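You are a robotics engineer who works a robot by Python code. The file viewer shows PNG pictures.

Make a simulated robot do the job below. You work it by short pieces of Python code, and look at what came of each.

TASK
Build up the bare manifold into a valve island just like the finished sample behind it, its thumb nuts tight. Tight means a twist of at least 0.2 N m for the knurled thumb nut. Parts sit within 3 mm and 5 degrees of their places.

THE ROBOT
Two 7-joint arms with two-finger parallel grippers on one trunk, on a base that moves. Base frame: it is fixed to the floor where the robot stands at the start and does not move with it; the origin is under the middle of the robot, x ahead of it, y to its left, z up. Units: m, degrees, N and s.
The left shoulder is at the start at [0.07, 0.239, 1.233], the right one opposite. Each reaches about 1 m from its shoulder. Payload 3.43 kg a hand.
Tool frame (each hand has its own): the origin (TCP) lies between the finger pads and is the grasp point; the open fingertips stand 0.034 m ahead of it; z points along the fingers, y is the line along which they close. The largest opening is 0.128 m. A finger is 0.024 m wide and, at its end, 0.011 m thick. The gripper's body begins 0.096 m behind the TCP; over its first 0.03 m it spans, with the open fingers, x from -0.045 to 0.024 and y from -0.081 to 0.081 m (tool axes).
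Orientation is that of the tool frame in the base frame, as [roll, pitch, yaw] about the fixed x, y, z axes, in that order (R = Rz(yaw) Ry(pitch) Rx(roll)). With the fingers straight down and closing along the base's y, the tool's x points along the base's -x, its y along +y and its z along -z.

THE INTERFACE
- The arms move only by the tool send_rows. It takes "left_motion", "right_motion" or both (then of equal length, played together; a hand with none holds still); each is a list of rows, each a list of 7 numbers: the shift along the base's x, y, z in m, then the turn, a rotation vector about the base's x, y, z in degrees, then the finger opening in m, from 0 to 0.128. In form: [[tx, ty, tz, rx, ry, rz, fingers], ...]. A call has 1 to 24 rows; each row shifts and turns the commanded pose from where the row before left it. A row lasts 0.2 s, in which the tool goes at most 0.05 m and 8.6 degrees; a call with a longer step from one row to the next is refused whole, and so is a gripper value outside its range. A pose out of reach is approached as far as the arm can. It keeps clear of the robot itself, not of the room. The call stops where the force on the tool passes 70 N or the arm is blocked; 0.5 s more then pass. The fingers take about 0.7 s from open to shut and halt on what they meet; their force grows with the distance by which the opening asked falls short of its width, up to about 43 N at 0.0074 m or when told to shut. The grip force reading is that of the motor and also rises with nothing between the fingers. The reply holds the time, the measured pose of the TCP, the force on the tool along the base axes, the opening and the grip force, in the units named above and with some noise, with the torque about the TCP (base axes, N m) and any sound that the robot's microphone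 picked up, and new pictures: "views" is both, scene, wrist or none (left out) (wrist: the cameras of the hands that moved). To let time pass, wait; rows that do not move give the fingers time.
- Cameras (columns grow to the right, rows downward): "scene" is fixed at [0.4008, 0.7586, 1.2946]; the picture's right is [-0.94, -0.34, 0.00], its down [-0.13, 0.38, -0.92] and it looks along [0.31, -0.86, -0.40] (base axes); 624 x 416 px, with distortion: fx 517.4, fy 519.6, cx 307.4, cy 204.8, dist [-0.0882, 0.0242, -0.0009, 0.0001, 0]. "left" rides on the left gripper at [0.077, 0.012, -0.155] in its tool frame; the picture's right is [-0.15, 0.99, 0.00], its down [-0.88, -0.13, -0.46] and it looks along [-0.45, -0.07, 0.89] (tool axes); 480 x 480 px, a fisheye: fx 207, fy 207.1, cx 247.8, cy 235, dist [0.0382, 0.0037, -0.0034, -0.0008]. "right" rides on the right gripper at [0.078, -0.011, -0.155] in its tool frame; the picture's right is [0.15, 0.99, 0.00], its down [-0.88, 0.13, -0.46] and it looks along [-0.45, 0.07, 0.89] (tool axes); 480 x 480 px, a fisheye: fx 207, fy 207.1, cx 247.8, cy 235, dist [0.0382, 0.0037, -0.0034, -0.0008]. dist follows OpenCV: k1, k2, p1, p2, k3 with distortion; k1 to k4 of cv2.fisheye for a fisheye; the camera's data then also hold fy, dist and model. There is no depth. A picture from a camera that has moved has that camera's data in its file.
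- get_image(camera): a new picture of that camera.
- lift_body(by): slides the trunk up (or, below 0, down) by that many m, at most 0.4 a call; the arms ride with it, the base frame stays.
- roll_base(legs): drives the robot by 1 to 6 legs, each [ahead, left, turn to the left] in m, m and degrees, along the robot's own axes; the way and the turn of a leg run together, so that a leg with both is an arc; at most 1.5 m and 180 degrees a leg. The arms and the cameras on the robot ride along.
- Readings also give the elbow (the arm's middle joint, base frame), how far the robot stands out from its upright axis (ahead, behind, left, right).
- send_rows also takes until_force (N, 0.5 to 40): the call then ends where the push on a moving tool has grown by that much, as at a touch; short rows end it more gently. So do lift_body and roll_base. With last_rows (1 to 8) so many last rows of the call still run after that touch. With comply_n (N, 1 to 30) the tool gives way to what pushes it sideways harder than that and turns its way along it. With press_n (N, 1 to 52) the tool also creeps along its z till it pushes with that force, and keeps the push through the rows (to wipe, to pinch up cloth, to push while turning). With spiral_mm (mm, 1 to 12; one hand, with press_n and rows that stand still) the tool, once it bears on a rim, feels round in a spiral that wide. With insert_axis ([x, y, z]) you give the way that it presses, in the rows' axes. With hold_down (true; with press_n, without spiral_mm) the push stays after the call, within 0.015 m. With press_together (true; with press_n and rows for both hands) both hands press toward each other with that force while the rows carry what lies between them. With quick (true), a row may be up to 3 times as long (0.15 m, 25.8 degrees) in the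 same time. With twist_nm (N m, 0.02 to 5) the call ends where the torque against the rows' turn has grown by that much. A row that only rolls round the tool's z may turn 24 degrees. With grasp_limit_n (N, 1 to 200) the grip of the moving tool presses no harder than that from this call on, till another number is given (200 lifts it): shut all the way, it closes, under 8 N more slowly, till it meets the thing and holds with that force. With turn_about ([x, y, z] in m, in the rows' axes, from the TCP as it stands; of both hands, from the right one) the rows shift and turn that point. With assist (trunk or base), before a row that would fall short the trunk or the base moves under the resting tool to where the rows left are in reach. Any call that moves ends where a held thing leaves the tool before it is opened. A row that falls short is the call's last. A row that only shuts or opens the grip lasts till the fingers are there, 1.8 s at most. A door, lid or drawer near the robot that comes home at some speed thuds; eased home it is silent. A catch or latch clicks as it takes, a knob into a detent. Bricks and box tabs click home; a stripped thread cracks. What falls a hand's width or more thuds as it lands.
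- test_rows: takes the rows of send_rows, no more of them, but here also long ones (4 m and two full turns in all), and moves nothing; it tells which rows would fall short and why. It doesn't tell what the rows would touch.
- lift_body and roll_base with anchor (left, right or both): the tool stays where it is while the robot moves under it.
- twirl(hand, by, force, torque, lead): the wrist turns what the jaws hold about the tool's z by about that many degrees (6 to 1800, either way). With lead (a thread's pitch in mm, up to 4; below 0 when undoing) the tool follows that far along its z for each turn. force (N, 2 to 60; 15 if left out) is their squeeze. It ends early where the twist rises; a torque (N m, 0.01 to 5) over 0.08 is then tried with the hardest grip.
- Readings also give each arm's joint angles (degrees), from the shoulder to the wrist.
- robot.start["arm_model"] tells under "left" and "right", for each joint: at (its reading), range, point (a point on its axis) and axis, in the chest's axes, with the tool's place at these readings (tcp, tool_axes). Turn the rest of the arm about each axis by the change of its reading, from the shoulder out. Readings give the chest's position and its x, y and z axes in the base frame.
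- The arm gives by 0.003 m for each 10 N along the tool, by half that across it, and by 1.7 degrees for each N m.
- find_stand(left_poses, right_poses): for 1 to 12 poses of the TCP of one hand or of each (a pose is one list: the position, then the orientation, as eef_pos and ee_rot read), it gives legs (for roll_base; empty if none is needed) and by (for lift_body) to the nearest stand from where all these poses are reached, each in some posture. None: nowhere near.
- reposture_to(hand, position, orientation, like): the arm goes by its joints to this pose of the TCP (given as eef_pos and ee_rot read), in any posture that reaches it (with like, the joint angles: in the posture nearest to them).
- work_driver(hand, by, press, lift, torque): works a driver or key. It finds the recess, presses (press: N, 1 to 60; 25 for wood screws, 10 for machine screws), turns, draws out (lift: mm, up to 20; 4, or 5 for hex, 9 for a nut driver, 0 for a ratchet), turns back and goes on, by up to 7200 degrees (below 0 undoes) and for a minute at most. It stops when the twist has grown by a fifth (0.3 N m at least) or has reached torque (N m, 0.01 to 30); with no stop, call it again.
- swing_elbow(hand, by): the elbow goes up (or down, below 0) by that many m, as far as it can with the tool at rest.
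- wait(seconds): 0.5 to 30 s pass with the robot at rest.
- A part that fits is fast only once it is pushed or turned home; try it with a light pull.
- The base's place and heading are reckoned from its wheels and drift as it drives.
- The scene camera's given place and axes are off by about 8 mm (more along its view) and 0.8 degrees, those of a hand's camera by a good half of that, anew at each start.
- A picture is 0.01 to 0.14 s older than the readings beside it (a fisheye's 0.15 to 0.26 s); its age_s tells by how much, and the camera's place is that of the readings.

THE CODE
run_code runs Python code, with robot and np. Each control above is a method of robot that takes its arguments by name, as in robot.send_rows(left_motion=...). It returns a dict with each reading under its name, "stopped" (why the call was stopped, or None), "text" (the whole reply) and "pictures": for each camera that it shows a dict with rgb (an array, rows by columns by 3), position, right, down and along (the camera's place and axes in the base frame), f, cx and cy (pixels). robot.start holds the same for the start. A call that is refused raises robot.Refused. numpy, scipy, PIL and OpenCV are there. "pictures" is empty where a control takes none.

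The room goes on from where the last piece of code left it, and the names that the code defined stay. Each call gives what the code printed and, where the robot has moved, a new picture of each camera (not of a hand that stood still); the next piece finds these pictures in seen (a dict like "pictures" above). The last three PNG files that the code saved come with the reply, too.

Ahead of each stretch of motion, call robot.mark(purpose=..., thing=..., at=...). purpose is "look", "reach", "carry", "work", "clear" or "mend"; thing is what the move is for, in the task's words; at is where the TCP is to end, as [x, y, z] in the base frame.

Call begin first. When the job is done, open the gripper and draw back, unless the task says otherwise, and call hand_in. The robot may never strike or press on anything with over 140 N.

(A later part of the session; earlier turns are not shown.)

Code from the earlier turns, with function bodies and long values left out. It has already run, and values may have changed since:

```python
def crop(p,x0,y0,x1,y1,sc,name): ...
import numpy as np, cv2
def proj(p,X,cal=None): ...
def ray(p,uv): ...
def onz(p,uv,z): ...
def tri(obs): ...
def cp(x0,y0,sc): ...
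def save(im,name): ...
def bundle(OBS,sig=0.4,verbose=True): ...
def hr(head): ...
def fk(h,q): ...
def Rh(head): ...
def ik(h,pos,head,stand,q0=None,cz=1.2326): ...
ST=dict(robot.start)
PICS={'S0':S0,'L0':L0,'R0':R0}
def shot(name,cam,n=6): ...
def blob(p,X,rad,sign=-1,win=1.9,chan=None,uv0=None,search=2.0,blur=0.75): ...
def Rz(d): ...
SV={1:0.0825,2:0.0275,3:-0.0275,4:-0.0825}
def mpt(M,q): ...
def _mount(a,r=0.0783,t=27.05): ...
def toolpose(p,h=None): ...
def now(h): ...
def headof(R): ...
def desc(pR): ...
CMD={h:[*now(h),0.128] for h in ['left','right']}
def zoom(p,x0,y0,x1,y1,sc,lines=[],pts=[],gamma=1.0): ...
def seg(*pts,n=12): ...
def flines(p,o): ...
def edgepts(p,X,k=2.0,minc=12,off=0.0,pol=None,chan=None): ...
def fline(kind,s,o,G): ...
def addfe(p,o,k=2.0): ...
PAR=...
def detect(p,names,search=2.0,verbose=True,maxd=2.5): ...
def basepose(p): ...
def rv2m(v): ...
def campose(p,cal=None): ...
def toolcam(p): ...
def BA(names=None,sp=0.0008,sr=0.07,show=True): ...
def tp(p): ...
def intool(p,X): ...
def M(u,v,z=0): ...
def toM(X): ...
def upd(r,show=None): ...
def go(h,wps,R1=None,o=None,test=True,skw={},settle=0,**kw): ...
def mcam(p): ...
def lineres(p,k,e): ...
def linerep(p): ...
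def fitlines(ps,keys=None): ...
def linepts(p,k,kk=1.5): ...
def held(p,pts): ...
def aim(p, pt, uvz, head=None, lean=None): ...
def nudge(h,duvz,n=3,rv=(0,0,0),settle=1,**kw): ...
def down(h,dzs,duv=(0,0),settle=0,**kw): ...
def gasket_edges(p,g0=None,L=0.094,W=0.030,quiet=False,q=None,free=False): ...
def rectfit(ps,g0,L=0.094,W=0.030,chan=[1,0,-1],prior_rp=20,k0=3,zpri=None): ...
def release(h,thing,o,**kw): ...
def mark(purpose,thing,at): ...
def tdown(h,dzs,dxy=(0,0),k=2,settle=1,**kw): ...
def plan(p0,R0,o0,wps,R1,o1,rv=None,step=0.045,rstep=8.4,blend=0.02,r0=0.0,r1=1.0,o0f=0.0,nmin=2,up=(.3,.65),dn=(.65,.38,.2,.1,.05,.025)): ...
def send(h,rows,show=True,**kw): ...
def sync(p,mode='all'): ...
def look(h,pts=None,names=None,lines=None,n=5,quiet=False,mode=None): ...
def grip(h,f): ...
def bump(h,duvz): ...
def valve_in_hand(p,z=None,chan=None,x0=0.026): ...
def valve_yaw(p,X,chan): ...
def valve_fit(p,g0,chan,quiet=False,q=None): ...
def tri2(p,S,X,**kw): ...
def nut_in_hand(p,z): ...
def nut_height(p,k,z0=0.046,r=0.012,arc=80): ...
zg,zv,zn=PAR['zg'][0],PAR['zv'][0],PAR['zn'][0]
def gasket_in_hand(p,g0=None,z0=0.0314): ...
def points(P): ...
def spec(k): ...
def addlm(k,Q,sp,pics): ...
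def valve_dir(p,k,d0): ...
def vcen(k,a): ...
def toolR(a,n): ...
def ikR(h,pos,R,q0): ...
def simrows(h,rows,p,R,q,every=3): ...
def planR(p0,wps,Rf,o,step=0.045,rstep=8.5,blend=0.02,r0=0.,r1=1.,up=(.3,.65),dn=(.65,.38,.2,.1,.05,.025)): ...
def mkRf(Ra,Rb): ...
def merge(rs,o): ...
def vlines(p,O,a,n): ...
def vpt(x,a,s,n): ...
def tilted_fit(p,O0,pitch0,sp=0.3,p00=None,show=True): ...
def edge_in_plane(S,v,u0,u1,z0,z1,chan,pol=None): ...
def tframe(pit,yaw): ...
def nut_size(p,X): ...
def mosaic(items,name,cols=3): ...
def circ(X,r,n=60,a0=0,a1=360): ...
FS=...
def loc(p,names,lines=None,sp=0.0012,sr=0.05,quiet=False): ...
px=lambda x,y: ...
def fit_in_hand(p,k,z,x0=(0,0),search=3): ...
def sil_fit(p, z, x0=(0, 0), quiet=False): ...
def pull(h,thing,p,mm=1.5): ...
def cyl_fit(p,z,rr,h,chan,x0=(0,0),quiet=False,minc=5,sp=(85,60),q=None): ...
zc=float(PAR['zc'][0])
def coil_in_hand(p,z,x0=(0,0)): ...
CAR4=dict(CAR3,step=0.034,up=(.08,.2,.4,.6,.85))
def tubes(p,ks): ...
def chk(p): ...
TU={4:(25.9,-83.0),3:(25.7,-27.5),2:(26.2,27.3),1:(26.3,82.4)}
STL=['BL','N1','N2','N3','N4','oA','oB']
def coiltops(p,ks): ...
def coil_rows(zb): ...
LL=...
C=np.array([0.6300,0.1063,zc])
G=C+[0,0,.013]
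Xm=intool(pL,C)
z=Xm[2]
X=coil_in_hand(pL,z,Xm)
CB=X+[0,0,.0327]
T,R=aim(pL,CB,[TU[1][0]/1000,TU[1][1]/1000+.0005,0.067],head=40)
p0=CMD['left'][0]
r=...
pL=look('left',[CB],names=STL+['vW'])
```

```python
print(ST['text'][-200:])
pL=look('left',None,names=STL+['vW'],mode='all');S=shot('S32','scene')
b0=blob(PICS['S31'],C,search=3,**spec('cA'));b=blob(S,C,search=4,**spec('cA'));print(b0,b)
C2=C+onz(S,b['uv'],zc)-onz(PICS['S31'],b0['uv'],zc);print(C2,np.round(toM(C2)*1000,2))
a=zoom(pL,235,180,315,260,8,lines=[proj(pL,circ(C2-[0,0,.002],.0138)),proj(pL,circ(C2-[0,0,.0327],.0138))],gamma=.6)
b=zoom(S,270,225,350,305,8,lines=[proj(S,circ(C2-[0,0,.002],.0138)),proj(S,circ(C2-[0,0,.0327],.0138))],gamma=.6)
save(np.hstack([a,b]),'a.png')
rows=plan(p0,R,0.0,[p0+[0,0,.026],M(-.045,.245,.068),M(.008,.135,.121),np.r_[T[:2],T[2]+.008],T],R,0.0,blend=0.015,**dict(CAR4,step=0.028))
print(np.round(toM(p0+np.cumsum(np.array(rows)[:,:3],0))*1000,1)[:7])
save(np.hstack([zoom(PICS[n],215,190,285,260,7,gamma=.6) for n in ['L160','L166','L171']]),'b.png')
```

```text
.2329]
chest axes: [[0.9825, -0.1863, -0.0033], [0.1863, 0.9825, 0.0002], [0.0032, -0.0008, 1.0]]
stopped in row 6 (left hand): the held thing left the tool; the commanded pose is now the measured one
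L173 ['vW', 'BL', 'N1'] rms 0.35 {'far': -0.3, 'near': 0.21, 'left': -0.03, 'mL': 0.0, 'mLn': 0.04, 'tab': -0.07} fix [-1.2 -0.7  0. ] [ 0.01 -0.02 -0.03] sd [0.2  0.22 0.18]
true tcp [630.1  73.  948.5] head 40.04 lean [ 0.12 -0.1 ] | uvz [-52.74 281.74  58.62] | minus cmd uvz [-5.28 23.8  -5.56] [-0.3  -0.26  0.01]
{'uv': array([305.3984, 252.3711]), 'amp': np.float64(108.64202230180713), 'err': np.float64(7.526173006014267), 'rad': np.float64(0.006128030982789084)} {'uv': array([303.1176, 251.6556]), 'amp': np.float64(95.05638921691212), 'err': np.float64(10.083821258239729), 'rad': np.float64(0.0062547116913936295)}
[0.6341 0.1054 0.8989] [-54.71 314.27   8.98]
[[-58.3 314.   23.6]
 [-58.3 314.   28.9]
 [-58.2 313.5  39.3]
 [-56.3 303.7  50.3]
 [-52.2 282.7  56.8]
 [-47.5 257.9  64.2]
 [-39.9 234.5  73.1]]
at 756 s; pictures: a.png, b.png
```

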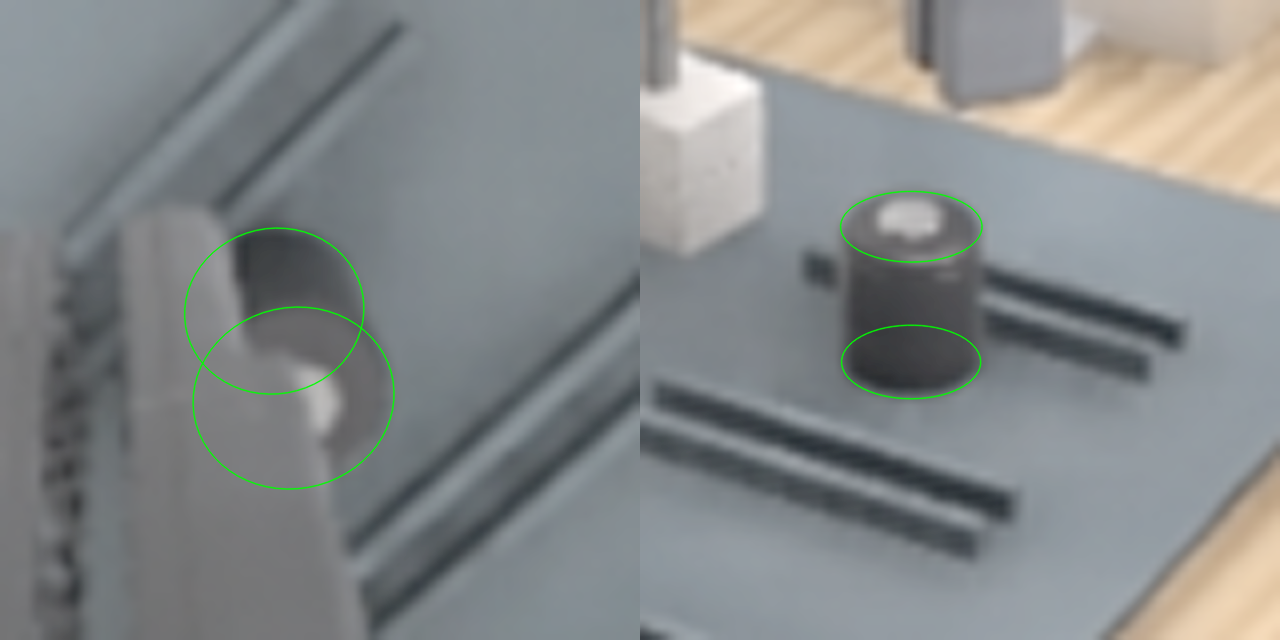

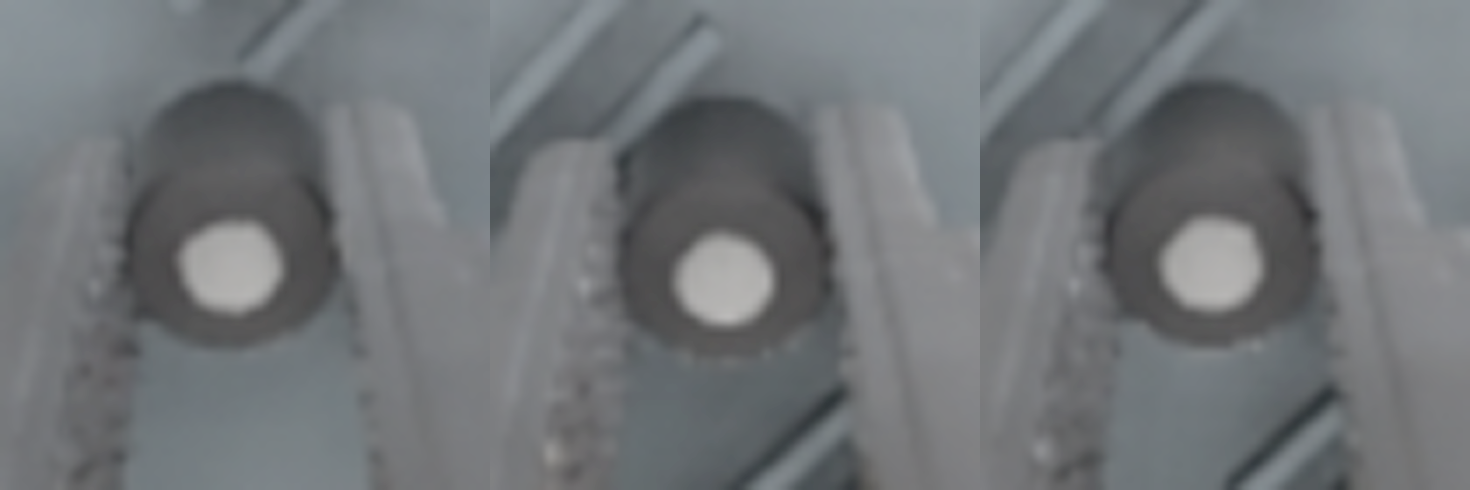

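```python
C=C2.copy();C[2]=zc;PAR['cA']=C[:2].copy();G=C+[0,0,.0105]
CMD['left'][2]=ST['left_opening']
mark('mend','coil',G)
go('left',[np.r_[G[:2],0.943]],40,0.039,settle=2,step=0.012,blend=0.01)
pL=look('left',None,names=['vW','BL','N1'],lines=LL+['mL'])
Xm=intool(pL,C);z=Xm[2];print(np.round(Xm*1000,2));X=coil_in_hand(pL,z,Xm)
```

```text
left t 758.3 pos [0.6351, 0.106, 0.9429] F [0.1, 0.8, 0.9] Fm [0.0, -0.06, 0.33] T [0.02, 0.03, -0.01] op 0.039 g 0.0 stop None
L174 ['vW', 'BL'] rms 0.23 {'mLn': 0.08, 'tab': -0.2, 'left': -0.08, 'mL': 0.32} fix [-0.1  0.5 -0.1] [ 0.    0.02 -0.01] sd [0.22 0.24 0.22]
true tcp [634.7 105.3 943.6] head 40.03 lean [-0.06 -0.13] | uvz [-54.06 314.29  53.74] | minus cmd uvz [0.65 0.02 0.61] [-0.13  0.06  0.03]
[ 0.33  0.53 44.76]
coil in hand [ 0.49  0.19 44.76] rad 6.16 amp 92 err 3.7
at 758 s; pictures: scene, left
```

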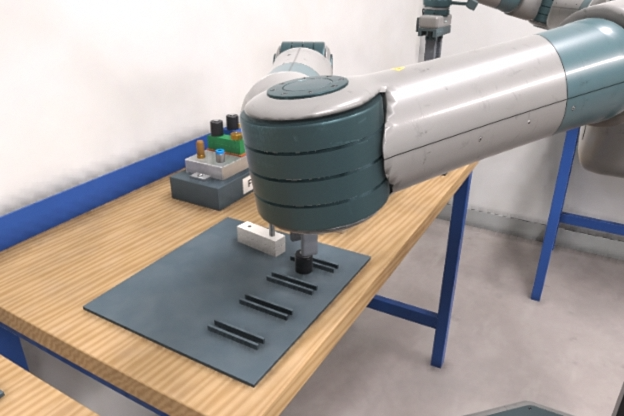

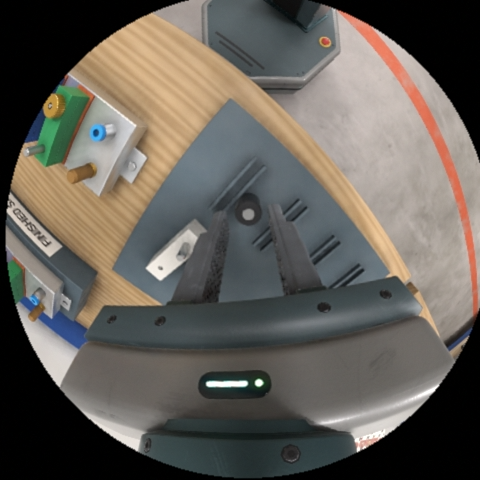

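```python
r=tdown('left',[4,5,5,5,5,5,3,1.3,.7],(0.0002,0.0001),settle=1,until_force=4)
pL=look('left',None,names=['cA','vW','BL','N1'],lines=LL);Xm=intool(pL,C);z=Xm[2];X=coil_in_hand(pL,z,Xm)
assert not r['stopped'] and abs(X[1])<.0015
r=send('left',[[0,0,0,0,0,0,0.0225]],grasp_limit_n=200)
pL=look('left',None,names=['vW','BL','N1'],lines=LL);Xm=intool(pL,C);print(np.round(Xm*1000,2));z=Xm[2];X=coil_in_hand(pL,z,Xm)
```

```text
left t 760.5 pos [0.6341, 0.1033, 0.908] F [1.0, -0.1, -0.2] Fm None T [-0.05, 0.03, 0.0] op 0.039 g 0.1 stop None
L175 ['cA', 'vW', 'BL'] rms 0.19 {'mLn': -0.01, 'tab': -0.24, 'left': -0.02} fix [ 0.3 -0.6  0.5] [-0.03  0.01 -0.01] sd [0.16 0.2  0.15]
true tcp [633.9 104.3 910. ] head 40.09 lean [ 0.04 -0.15] | uvz [-54.7  313.13  20.17] | minus cmd uvz [ 0.22 -1.04  1.04] [-0.15 -0.04  0.09]
coil in hand [-0.83  0.57 11.19] rad 5.99 amp 101 err 3.9
left t 761.4 pos [0.6339, 0.1031, 0.9079] F [0.4, 0.5, 0.1] Fm [0.01, -0.13, -0.24] T [0.02, -0.03, -0.01] op 0.0266 g 25.5 stop None
L176 ['vW', 'BL'] rms 0.05 {'mLn': 0.06, 'tab': -0.21, 'left': 0.09} fix [ 0.7  0.4 -0.1] [ 0.   -0.    0.02] sd [0.19 0.22 0.16]
true tcp [633.4 104.5 909.5] head 40.11 lean [-0.07 -0.15] | uvz [-55.27 313.28  19.6 ] | minus cmd uvz [-0.36 -0.89  0.47] [-0.15  0.07  0.11]
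[-1.14  0.2  10.62]
coil in hand [-0.76 -0.01 10.62] rad 6.03 amp 96 err 4.3
at 761 s; pictures: scene, left
```

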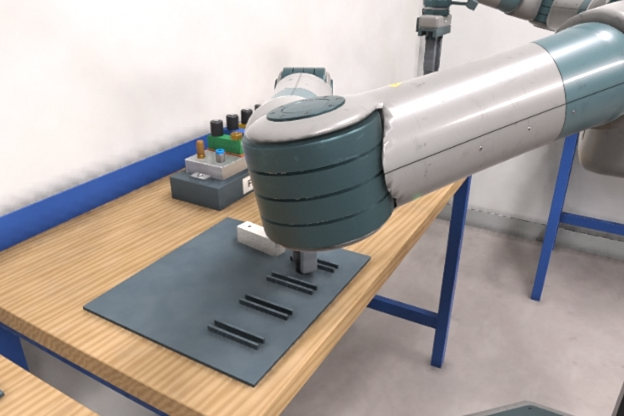

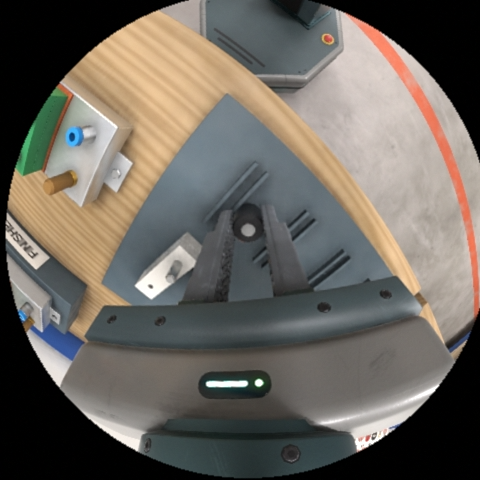

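```python
CB=X+[0,0,.0327]
sync(pL,'all')
T,R=aim(pL,CB,[TU[1][0]/1000,TU[1][1]/1000,0.064],head=40)
p0=CMD['left'][0]
mark('carry','coil',T-[0,0,.031])
r=go('left',[p0+[0,0,.02],M(-.035,.215,.056),M(-.005,.175,.097),M(.015,.125,.117),np.r_[T[:2],T[2]+.008],T],R,settle=1,blend=0.012,test=False,step=0.017,up=(.2,.4,.7),dn=(.6,.35,.2,.1,.05),skw=dict(until_force=12))
pL=look('left',[CB],names=STL+['vW']);X2=coil_in_hand(pL,z,X);chk(pL);coiltops(pL,[4,3,2])
```

```text
true tcp [633.4 104.5 909.5] head 40.11 lean [-0.07 -0.15] | uvz [-55.27 313.28  19.6 ] | minus cmd uvz [-0.36 -0.89  0.47] [-0.15  0.07  0.11]
left t 774.4 pos [0.6723, -0.1376, 0.9953] F [-0.5, 1.4, 0.7] Fm None T [0.02, 0.0, -0.01] op 0.0265 g 25.3 stop None
L177 ['BL', 'N1', 'N2', 'N3', 'N4'] rms 0.15 {'far': -0.12, 'near': -0.04, 'left': 0.31, 'right': -0.06, 'mL': -0.04, 'mR': -0.1, 'mLn': -0.02, 'tab': -0.09} fix [-0.1 -0.4 -0.3] [-0.06 -0.03 -0.03] sd [0.2  0.18 0.14]
held [[28.0, 81.23, 63.95]]
true tcp [ 672.6 -139.2  997.1] head 40.00 lean [-0.02 -0.08] | uvz [ 27.51  80.71 107.27] | minus cmd uvz [ 1.7  -1.11 -0.05] [-0.08  0.02  0.  ]
coil in hand [-0.77 -0.04 10.62] rad 6.02 amp 97 err 4.9
   N1 [0.14 0.37] amp 125 err 8.1 rad 1.82
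   N2 [ 0.03 -0.03] amp 139 err 8.3 rad 1.75
   N3 [ 0.09 -0.13] amp 159 err 8.2 rad 1.83
   N4 [ 0.02 -0.14] amp 133 err 10.5 rad 1.73
   RD [-0.44  1.47] amp 104 err 13.7 rad 7.84
   BL [ 0.17 -0.22] amp 109 err 6.6 rad 3.13
 coil 4 [ 25.98 -82.75  66.  ] 105 3.3
 coil 3 [ 25.67 -27.29  66.  ] 105 3.6
 coil 2 [26.62 27.03 66.  ] 104 3.4
at 774 s; pictures: scene, left
```

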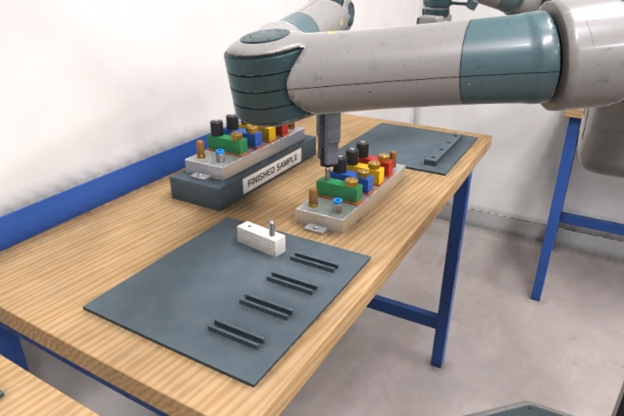

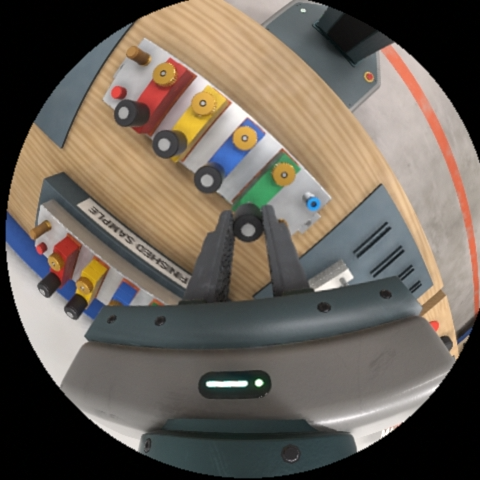

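```python
down('left',[1,1,0.6],duv=(-0.0011,0.0008),until_force=4,settle=1)
pL=look('left',[CB],names=STL)
```

```text
left t 775.4 pos [0.671, -0.1365, 0.9916] F [0.8, 0.6, 0.4] Fm None T [-0.03, 0.01, 0.0] op 0.0265 g 24.9 stop None
L178 ['BL', 'N1', 'N2', 'N3', 'N4'] rms 0.14 {'far': 0.06, 'near': -0.02, 'left': 0.38, 'right': -0.13, 'mL': 0.01, 'mR': -0.08, 'mLn': -0.07, 'tab': -0.1} fix [ 0.8 -0.4  0.1] [-0.06 -0.05 -0.07] sd [0.19 0.18 0.14]
held [[26.49, 83.23, 60.83]]
true tcp [ 671.5 -137.   994. ] head 40.04 lean [-0.04 -0.09] | uvz [ 26.01  82.73 104.15] | minus cmd uvz [ 1.31  0.11 -0.57] [-0.09  0.04  0.04]
at 775 s; pictures: scene, left
```

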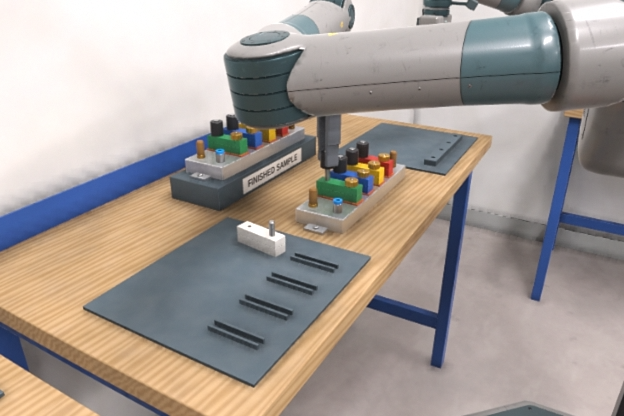

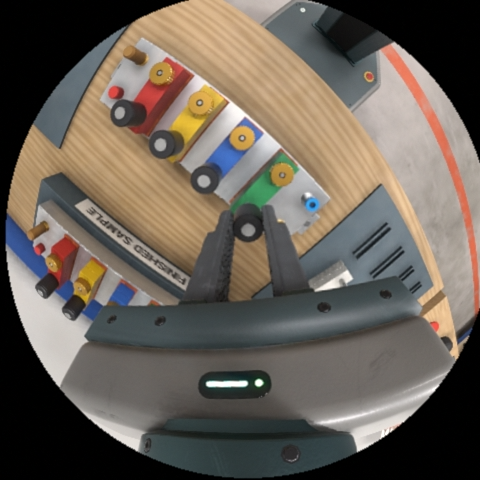

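```python
rows=[.3]+coil_rows(60.8)
r=down('left',rows[:24],duv=(-0.0001,-0.0003),until_force=7)
pL=look('left',[CB],names=STL);X2=coil_in_hand(pL,z,X)
```

```text
left t 780.0 pos [0.6714, -0.1367, 0.9653] F [0.1, -4.5, -1.3] Fm None T [-0.11, 0.02, -0.02] op 0.0265 g 25.4 stop stopped in row 20 (left hand): the force on the tool changed by as much as was asked; the commanded pose now lies on the row's line, as far along as the tool got
  extra {'heard': 'snap'}
L179 ['BL', 'N1', 'N2', 'N3', 'N4'] rms 0.12 {'far': -0.09, 'near': 0.0, 'right': -0.01, 'mL': 0.04, 'mR': -0.14, 'mLn': -0.06, 'tab': 0.01} fix [ 0.2 -1.   0.5] [-0.01 -0.02 -0.03] sd [0.17 0.16 0.13]
held [[26.34, 82.37, 33.15]]
true tcp [ 671.  -137.8  966.3] head 40.06 lean [ 0.1 -0.1] | uvz [25.75 81.85 76.47] | minus cmd uvz [ 1.15 -0.47  2.25] [-0.1  -0.1   0.06]
coil in hand [-0.78 -0.06 10.62] rad 6.01 amp 96 err 4.7
at 780 s; pictures: scene, left
```

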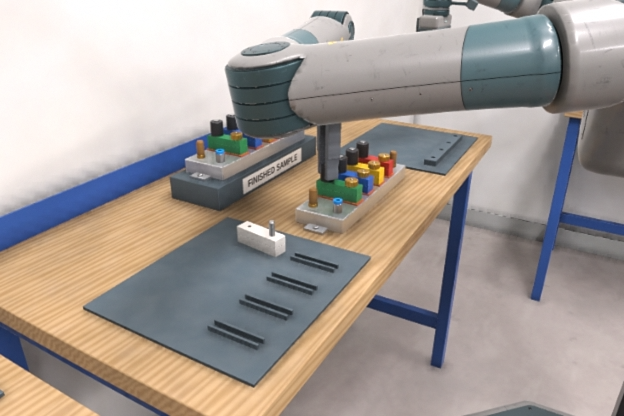

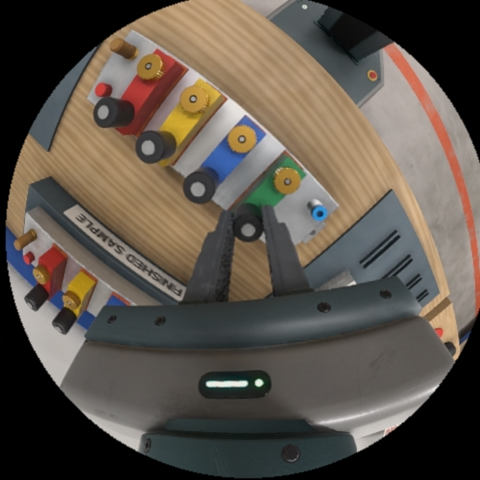

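```python
ok=pull('left','coil',pL,mm=1.7)
if ok:
    release('left','coil',0.040)
    p0=CMD['left'][0];P=M(.05,.22,.23)
    mark('clear','coil',P)
    go('left',[np.r_[p0[:2],1.03],P],65,0.040,blend=0.025,r0=0.3,settle=1)
    pL=look('left',None,names=STL+['vW']);S=shot('S40','scene')
    crop(S,170,90,420,240,5,'a.png')
```

```text
true tcp [ 671.  -137.8  966.3] head 40.06 lean [ 0.1 -0.1] | uvz [25.75 81.85 76.47] | minus cmd uvz [ 1.15 -0.47  2.25] [-0.1  -0.1   0.06]
left t 781.1 pos [0.6714, -0.1368, 0.9653] F [3.4, -3.1, -4.4] Fm [2.06, -3.39, -4.24] T [-0.12, -0.06, -0.01] op 0.0265 g 25.3 stop None
pull: force -4.2 N, rose 0.0 mm
left t 782.5 pos [0.6715, -0.1364, 0.9651] F [1.1, 0.9, -0.4] Fm [1.12, -0.59, 0.12] T [-0.01, 0.03, -0.03] op 0.0396 g 0.1 stop None
left t 785.1 pos [0.7203, -0.0053, 1.1226] F [0.3, -0.3, -0.7] Fm None T [-0.01, -0.01, -0.03] op 0.0396 g 0.1 stop None
L180 ['vW'] rms 0.04 {'far': 0.05, 'near': -0.11, 'left': 0.01, 'mL': 0.1, 'mLn': -0.08, 'tab': 0.07} fix [ 0.9  0.2 -1.4] [-0.01 -0.   -0.04] sd [0.35 0.36 0.42]
true tcp [ 719.8   -5.2 1121.5] head 64.74 lean [-0.26  0.15] | uvz [ 49.67 221.07 231.62] | minus cmd uvz [-0.33  1.07  1.62] [ 0.15  0.26 -0.26]
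at 785 s; pictures: scene, left, a.png
```

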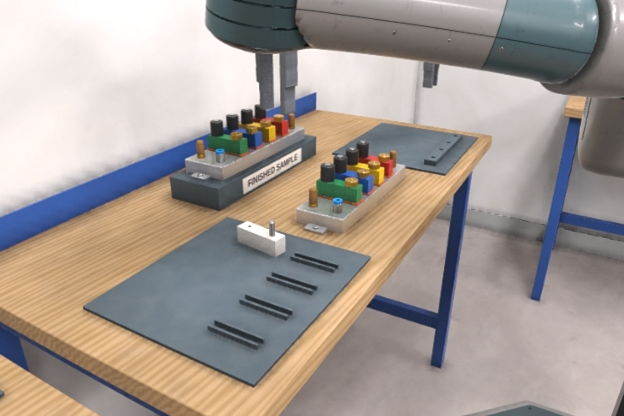

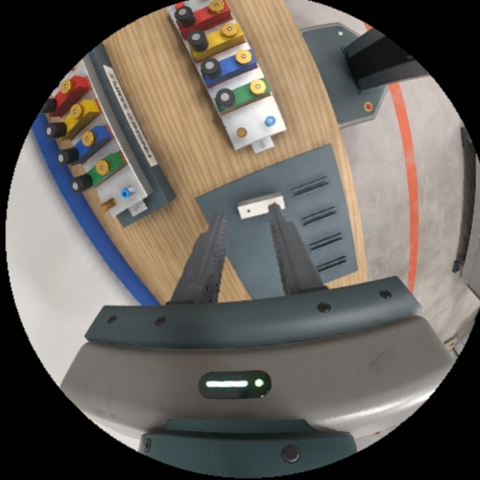

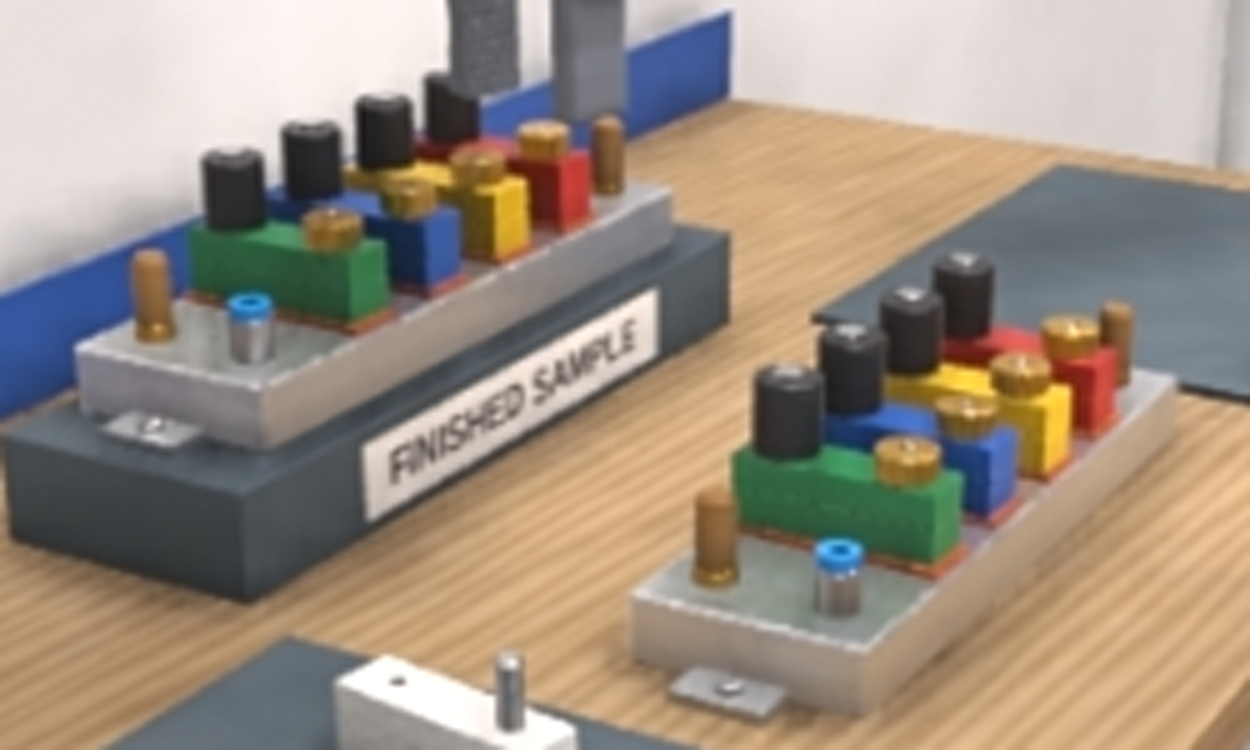

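```python
for k in(1,2,3,4):
    print('station',k);P_=pL if k==1 else PICS['L178']
    tri2(P_,S,M(.026,SV[k],.066),**spec('cA'));nut_height(PICS['L179'],k,.045,arc=60)
tri2(pL,S,M(-.026,.14,.024),**FS['bl'])
b=blob(pL,np.r_[PAR['vW'],zv],search=2,**spec('vW'));print('white valve',onz(pL,b['uv'],zv),PAR['vW'])
pR=look('right',None,names=['oA','ob','oB'])
print(ST['left_opening'],ST['right_opening'])
save(np.hstack([zoom(pR,345,175,475,285,6),zoom(pL,160,0,290,110,6)]),'a.png')
crop(PICS['L178'],25,25,335,335,4,'b.png')
```

```text
station 1
tri uvz [29.72 86.35 71.81] in tool [135.42 -15.96 159.66] res [-1.72  2.47  4.06 -0.22] amp 109 148
nut 1 rim z 45.01 49
station 2
tri uvz [26.5  27.09 66.42] in tool [ 42.56 -35.74  37.83] res [-0.01  0.03  0.07  0.02] amp 108 156
nut 2 rim z 43.05 48
station 3
tri uvz [ 25.47 -27.08  66.47] in tool [ 85.01 -69.41  37.87] res [ 0.01 -0.04 -0.1  -0.02] amp 105 179
nut 3 rim z 44.53 50
station 4
tri uvz [ 25.74 -82.25  66.78] in tool [ 127.41 -104.72   37.67] res [ 0.01 -0.05 -0.11 -0.01] amp 105 213
nut 4 rim z 43.67 50
tri uvz [-26.53 139.72  22.95] in tool [ 98.22  51.8  208.89] res [ 0.22 -0.28 -0.39  0.04] amp 69 -50
white valve [0.7538 0.0487 0.896 ] [0.7537 0.0486]
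R181 ['oA', 'ob', 'oB'] rms 0.13 {'far': -0.3, 'near': -0.28, 'right': 0.16, 'mL': -0.03, 'mR': -0.72, 'mRn': -0.0, 'tab': 0.04} fix [ 0.9 -0.1  0.4] [ 0.01 -0.01 -0.13] sd [0.31 0.27 0.44]
true tcp [ 539.2 -603.1 1061. ] head -10.29 lean [0.02 0.16] | uvz [ -19.51 -399.7   171.11] | minus cmd uvz [0.49 0.3  1.11] [ 0.16 -0.02  0.17]
0.0396 0.03
at 785 s; pictures: a.png, b.png
```

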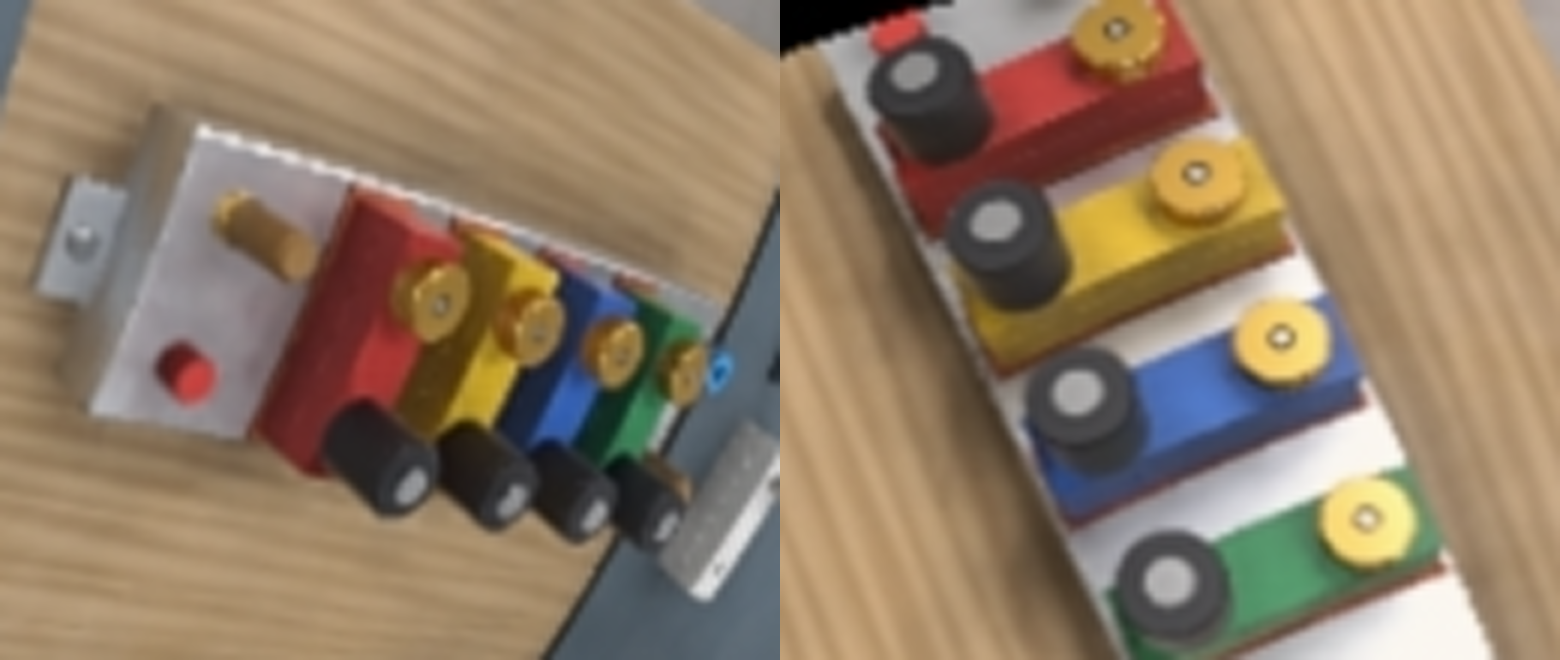

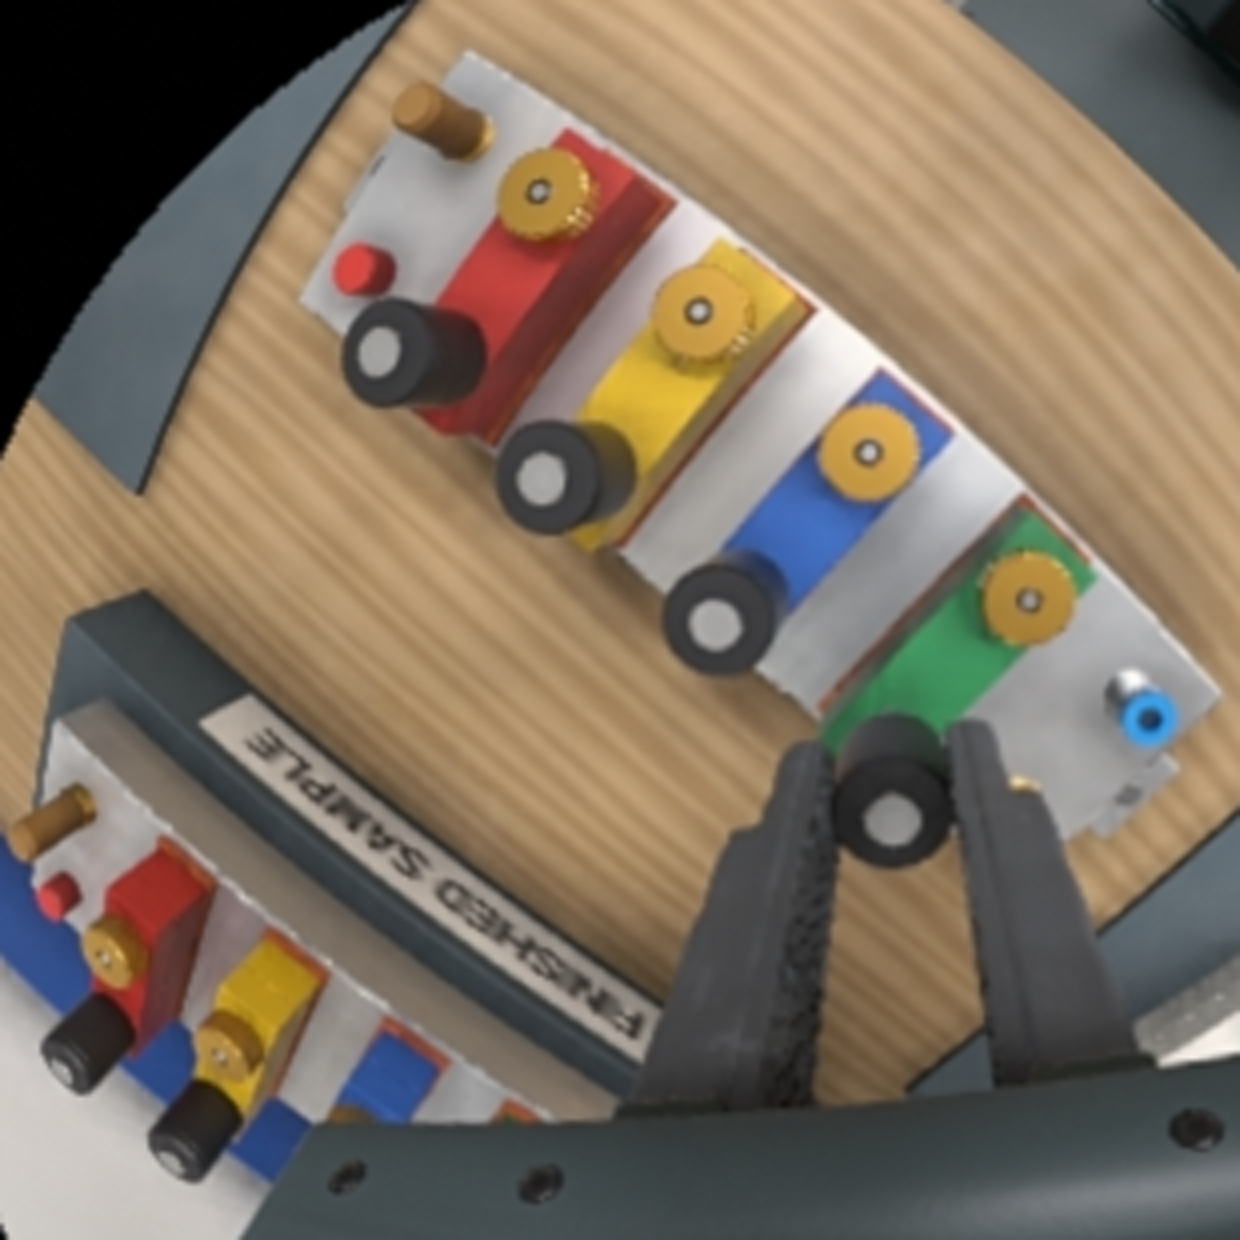

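```python
coiltops(pL,[1,2,3,4])
for k in(1,2):
    X_=M(.026,SV[k],.066);b1=blob(pL,X_,search=2,**spec('cA'));b2=blob(pR,X_,search=1,**dict(spec('cA'),win=1.5));Y,e=tri([(pL,b1['uv']),(pR,b2['uv'])]);print(k,np.round(toM(Y)*1000,2),np.round(e,2))
q=mcam(S)
L_=[proj(q,circ([.026,SV[k],.066],.006)) for k in SV]+[proj(q,circ([-.026,SV[k],.044],.012)) for k in SV]+[proj(q,circ([.026,SV[k],.033],.014,30,20,200)) for k in SV]
save(np.vstack([zoom(q,312,136,402,196,12,lines=L_),zoom(q,312,136,402,196,12)]),'a.png')
```

```text
coil 1 [26.18 82.82 66.  ] 109 3.9
 coil 2 [26.5  28.12 66.  ] 104 4.2
 coil 3 [ 25.66 -25.95  66.  ] 95 5.3
 coil 4 [ 26.2  -81.13  66.  ] 89 4.6
1 [26.04 83.04 66.87] [ 0.09 -0.02 -0.09  0.12]
2 [26.49 28.09 65.91] [ 0.01 -0.   -0.01  0.01]
at 785 s; pictures: a.png
```

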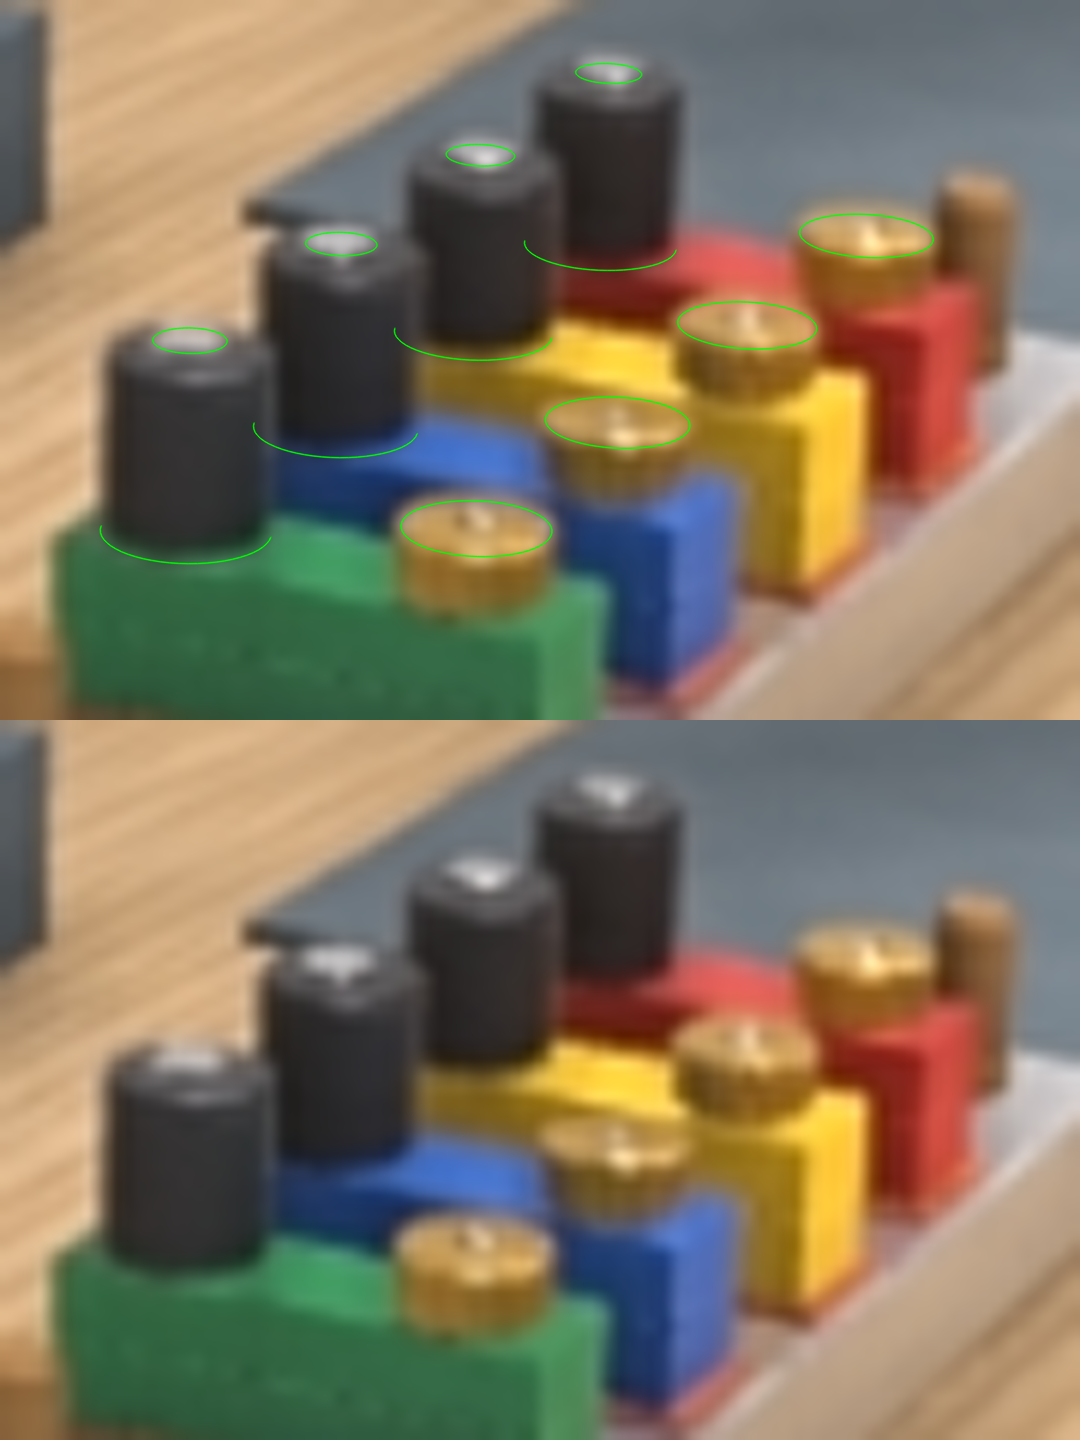

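Request:
hand_in()

```text
Handed in.
```

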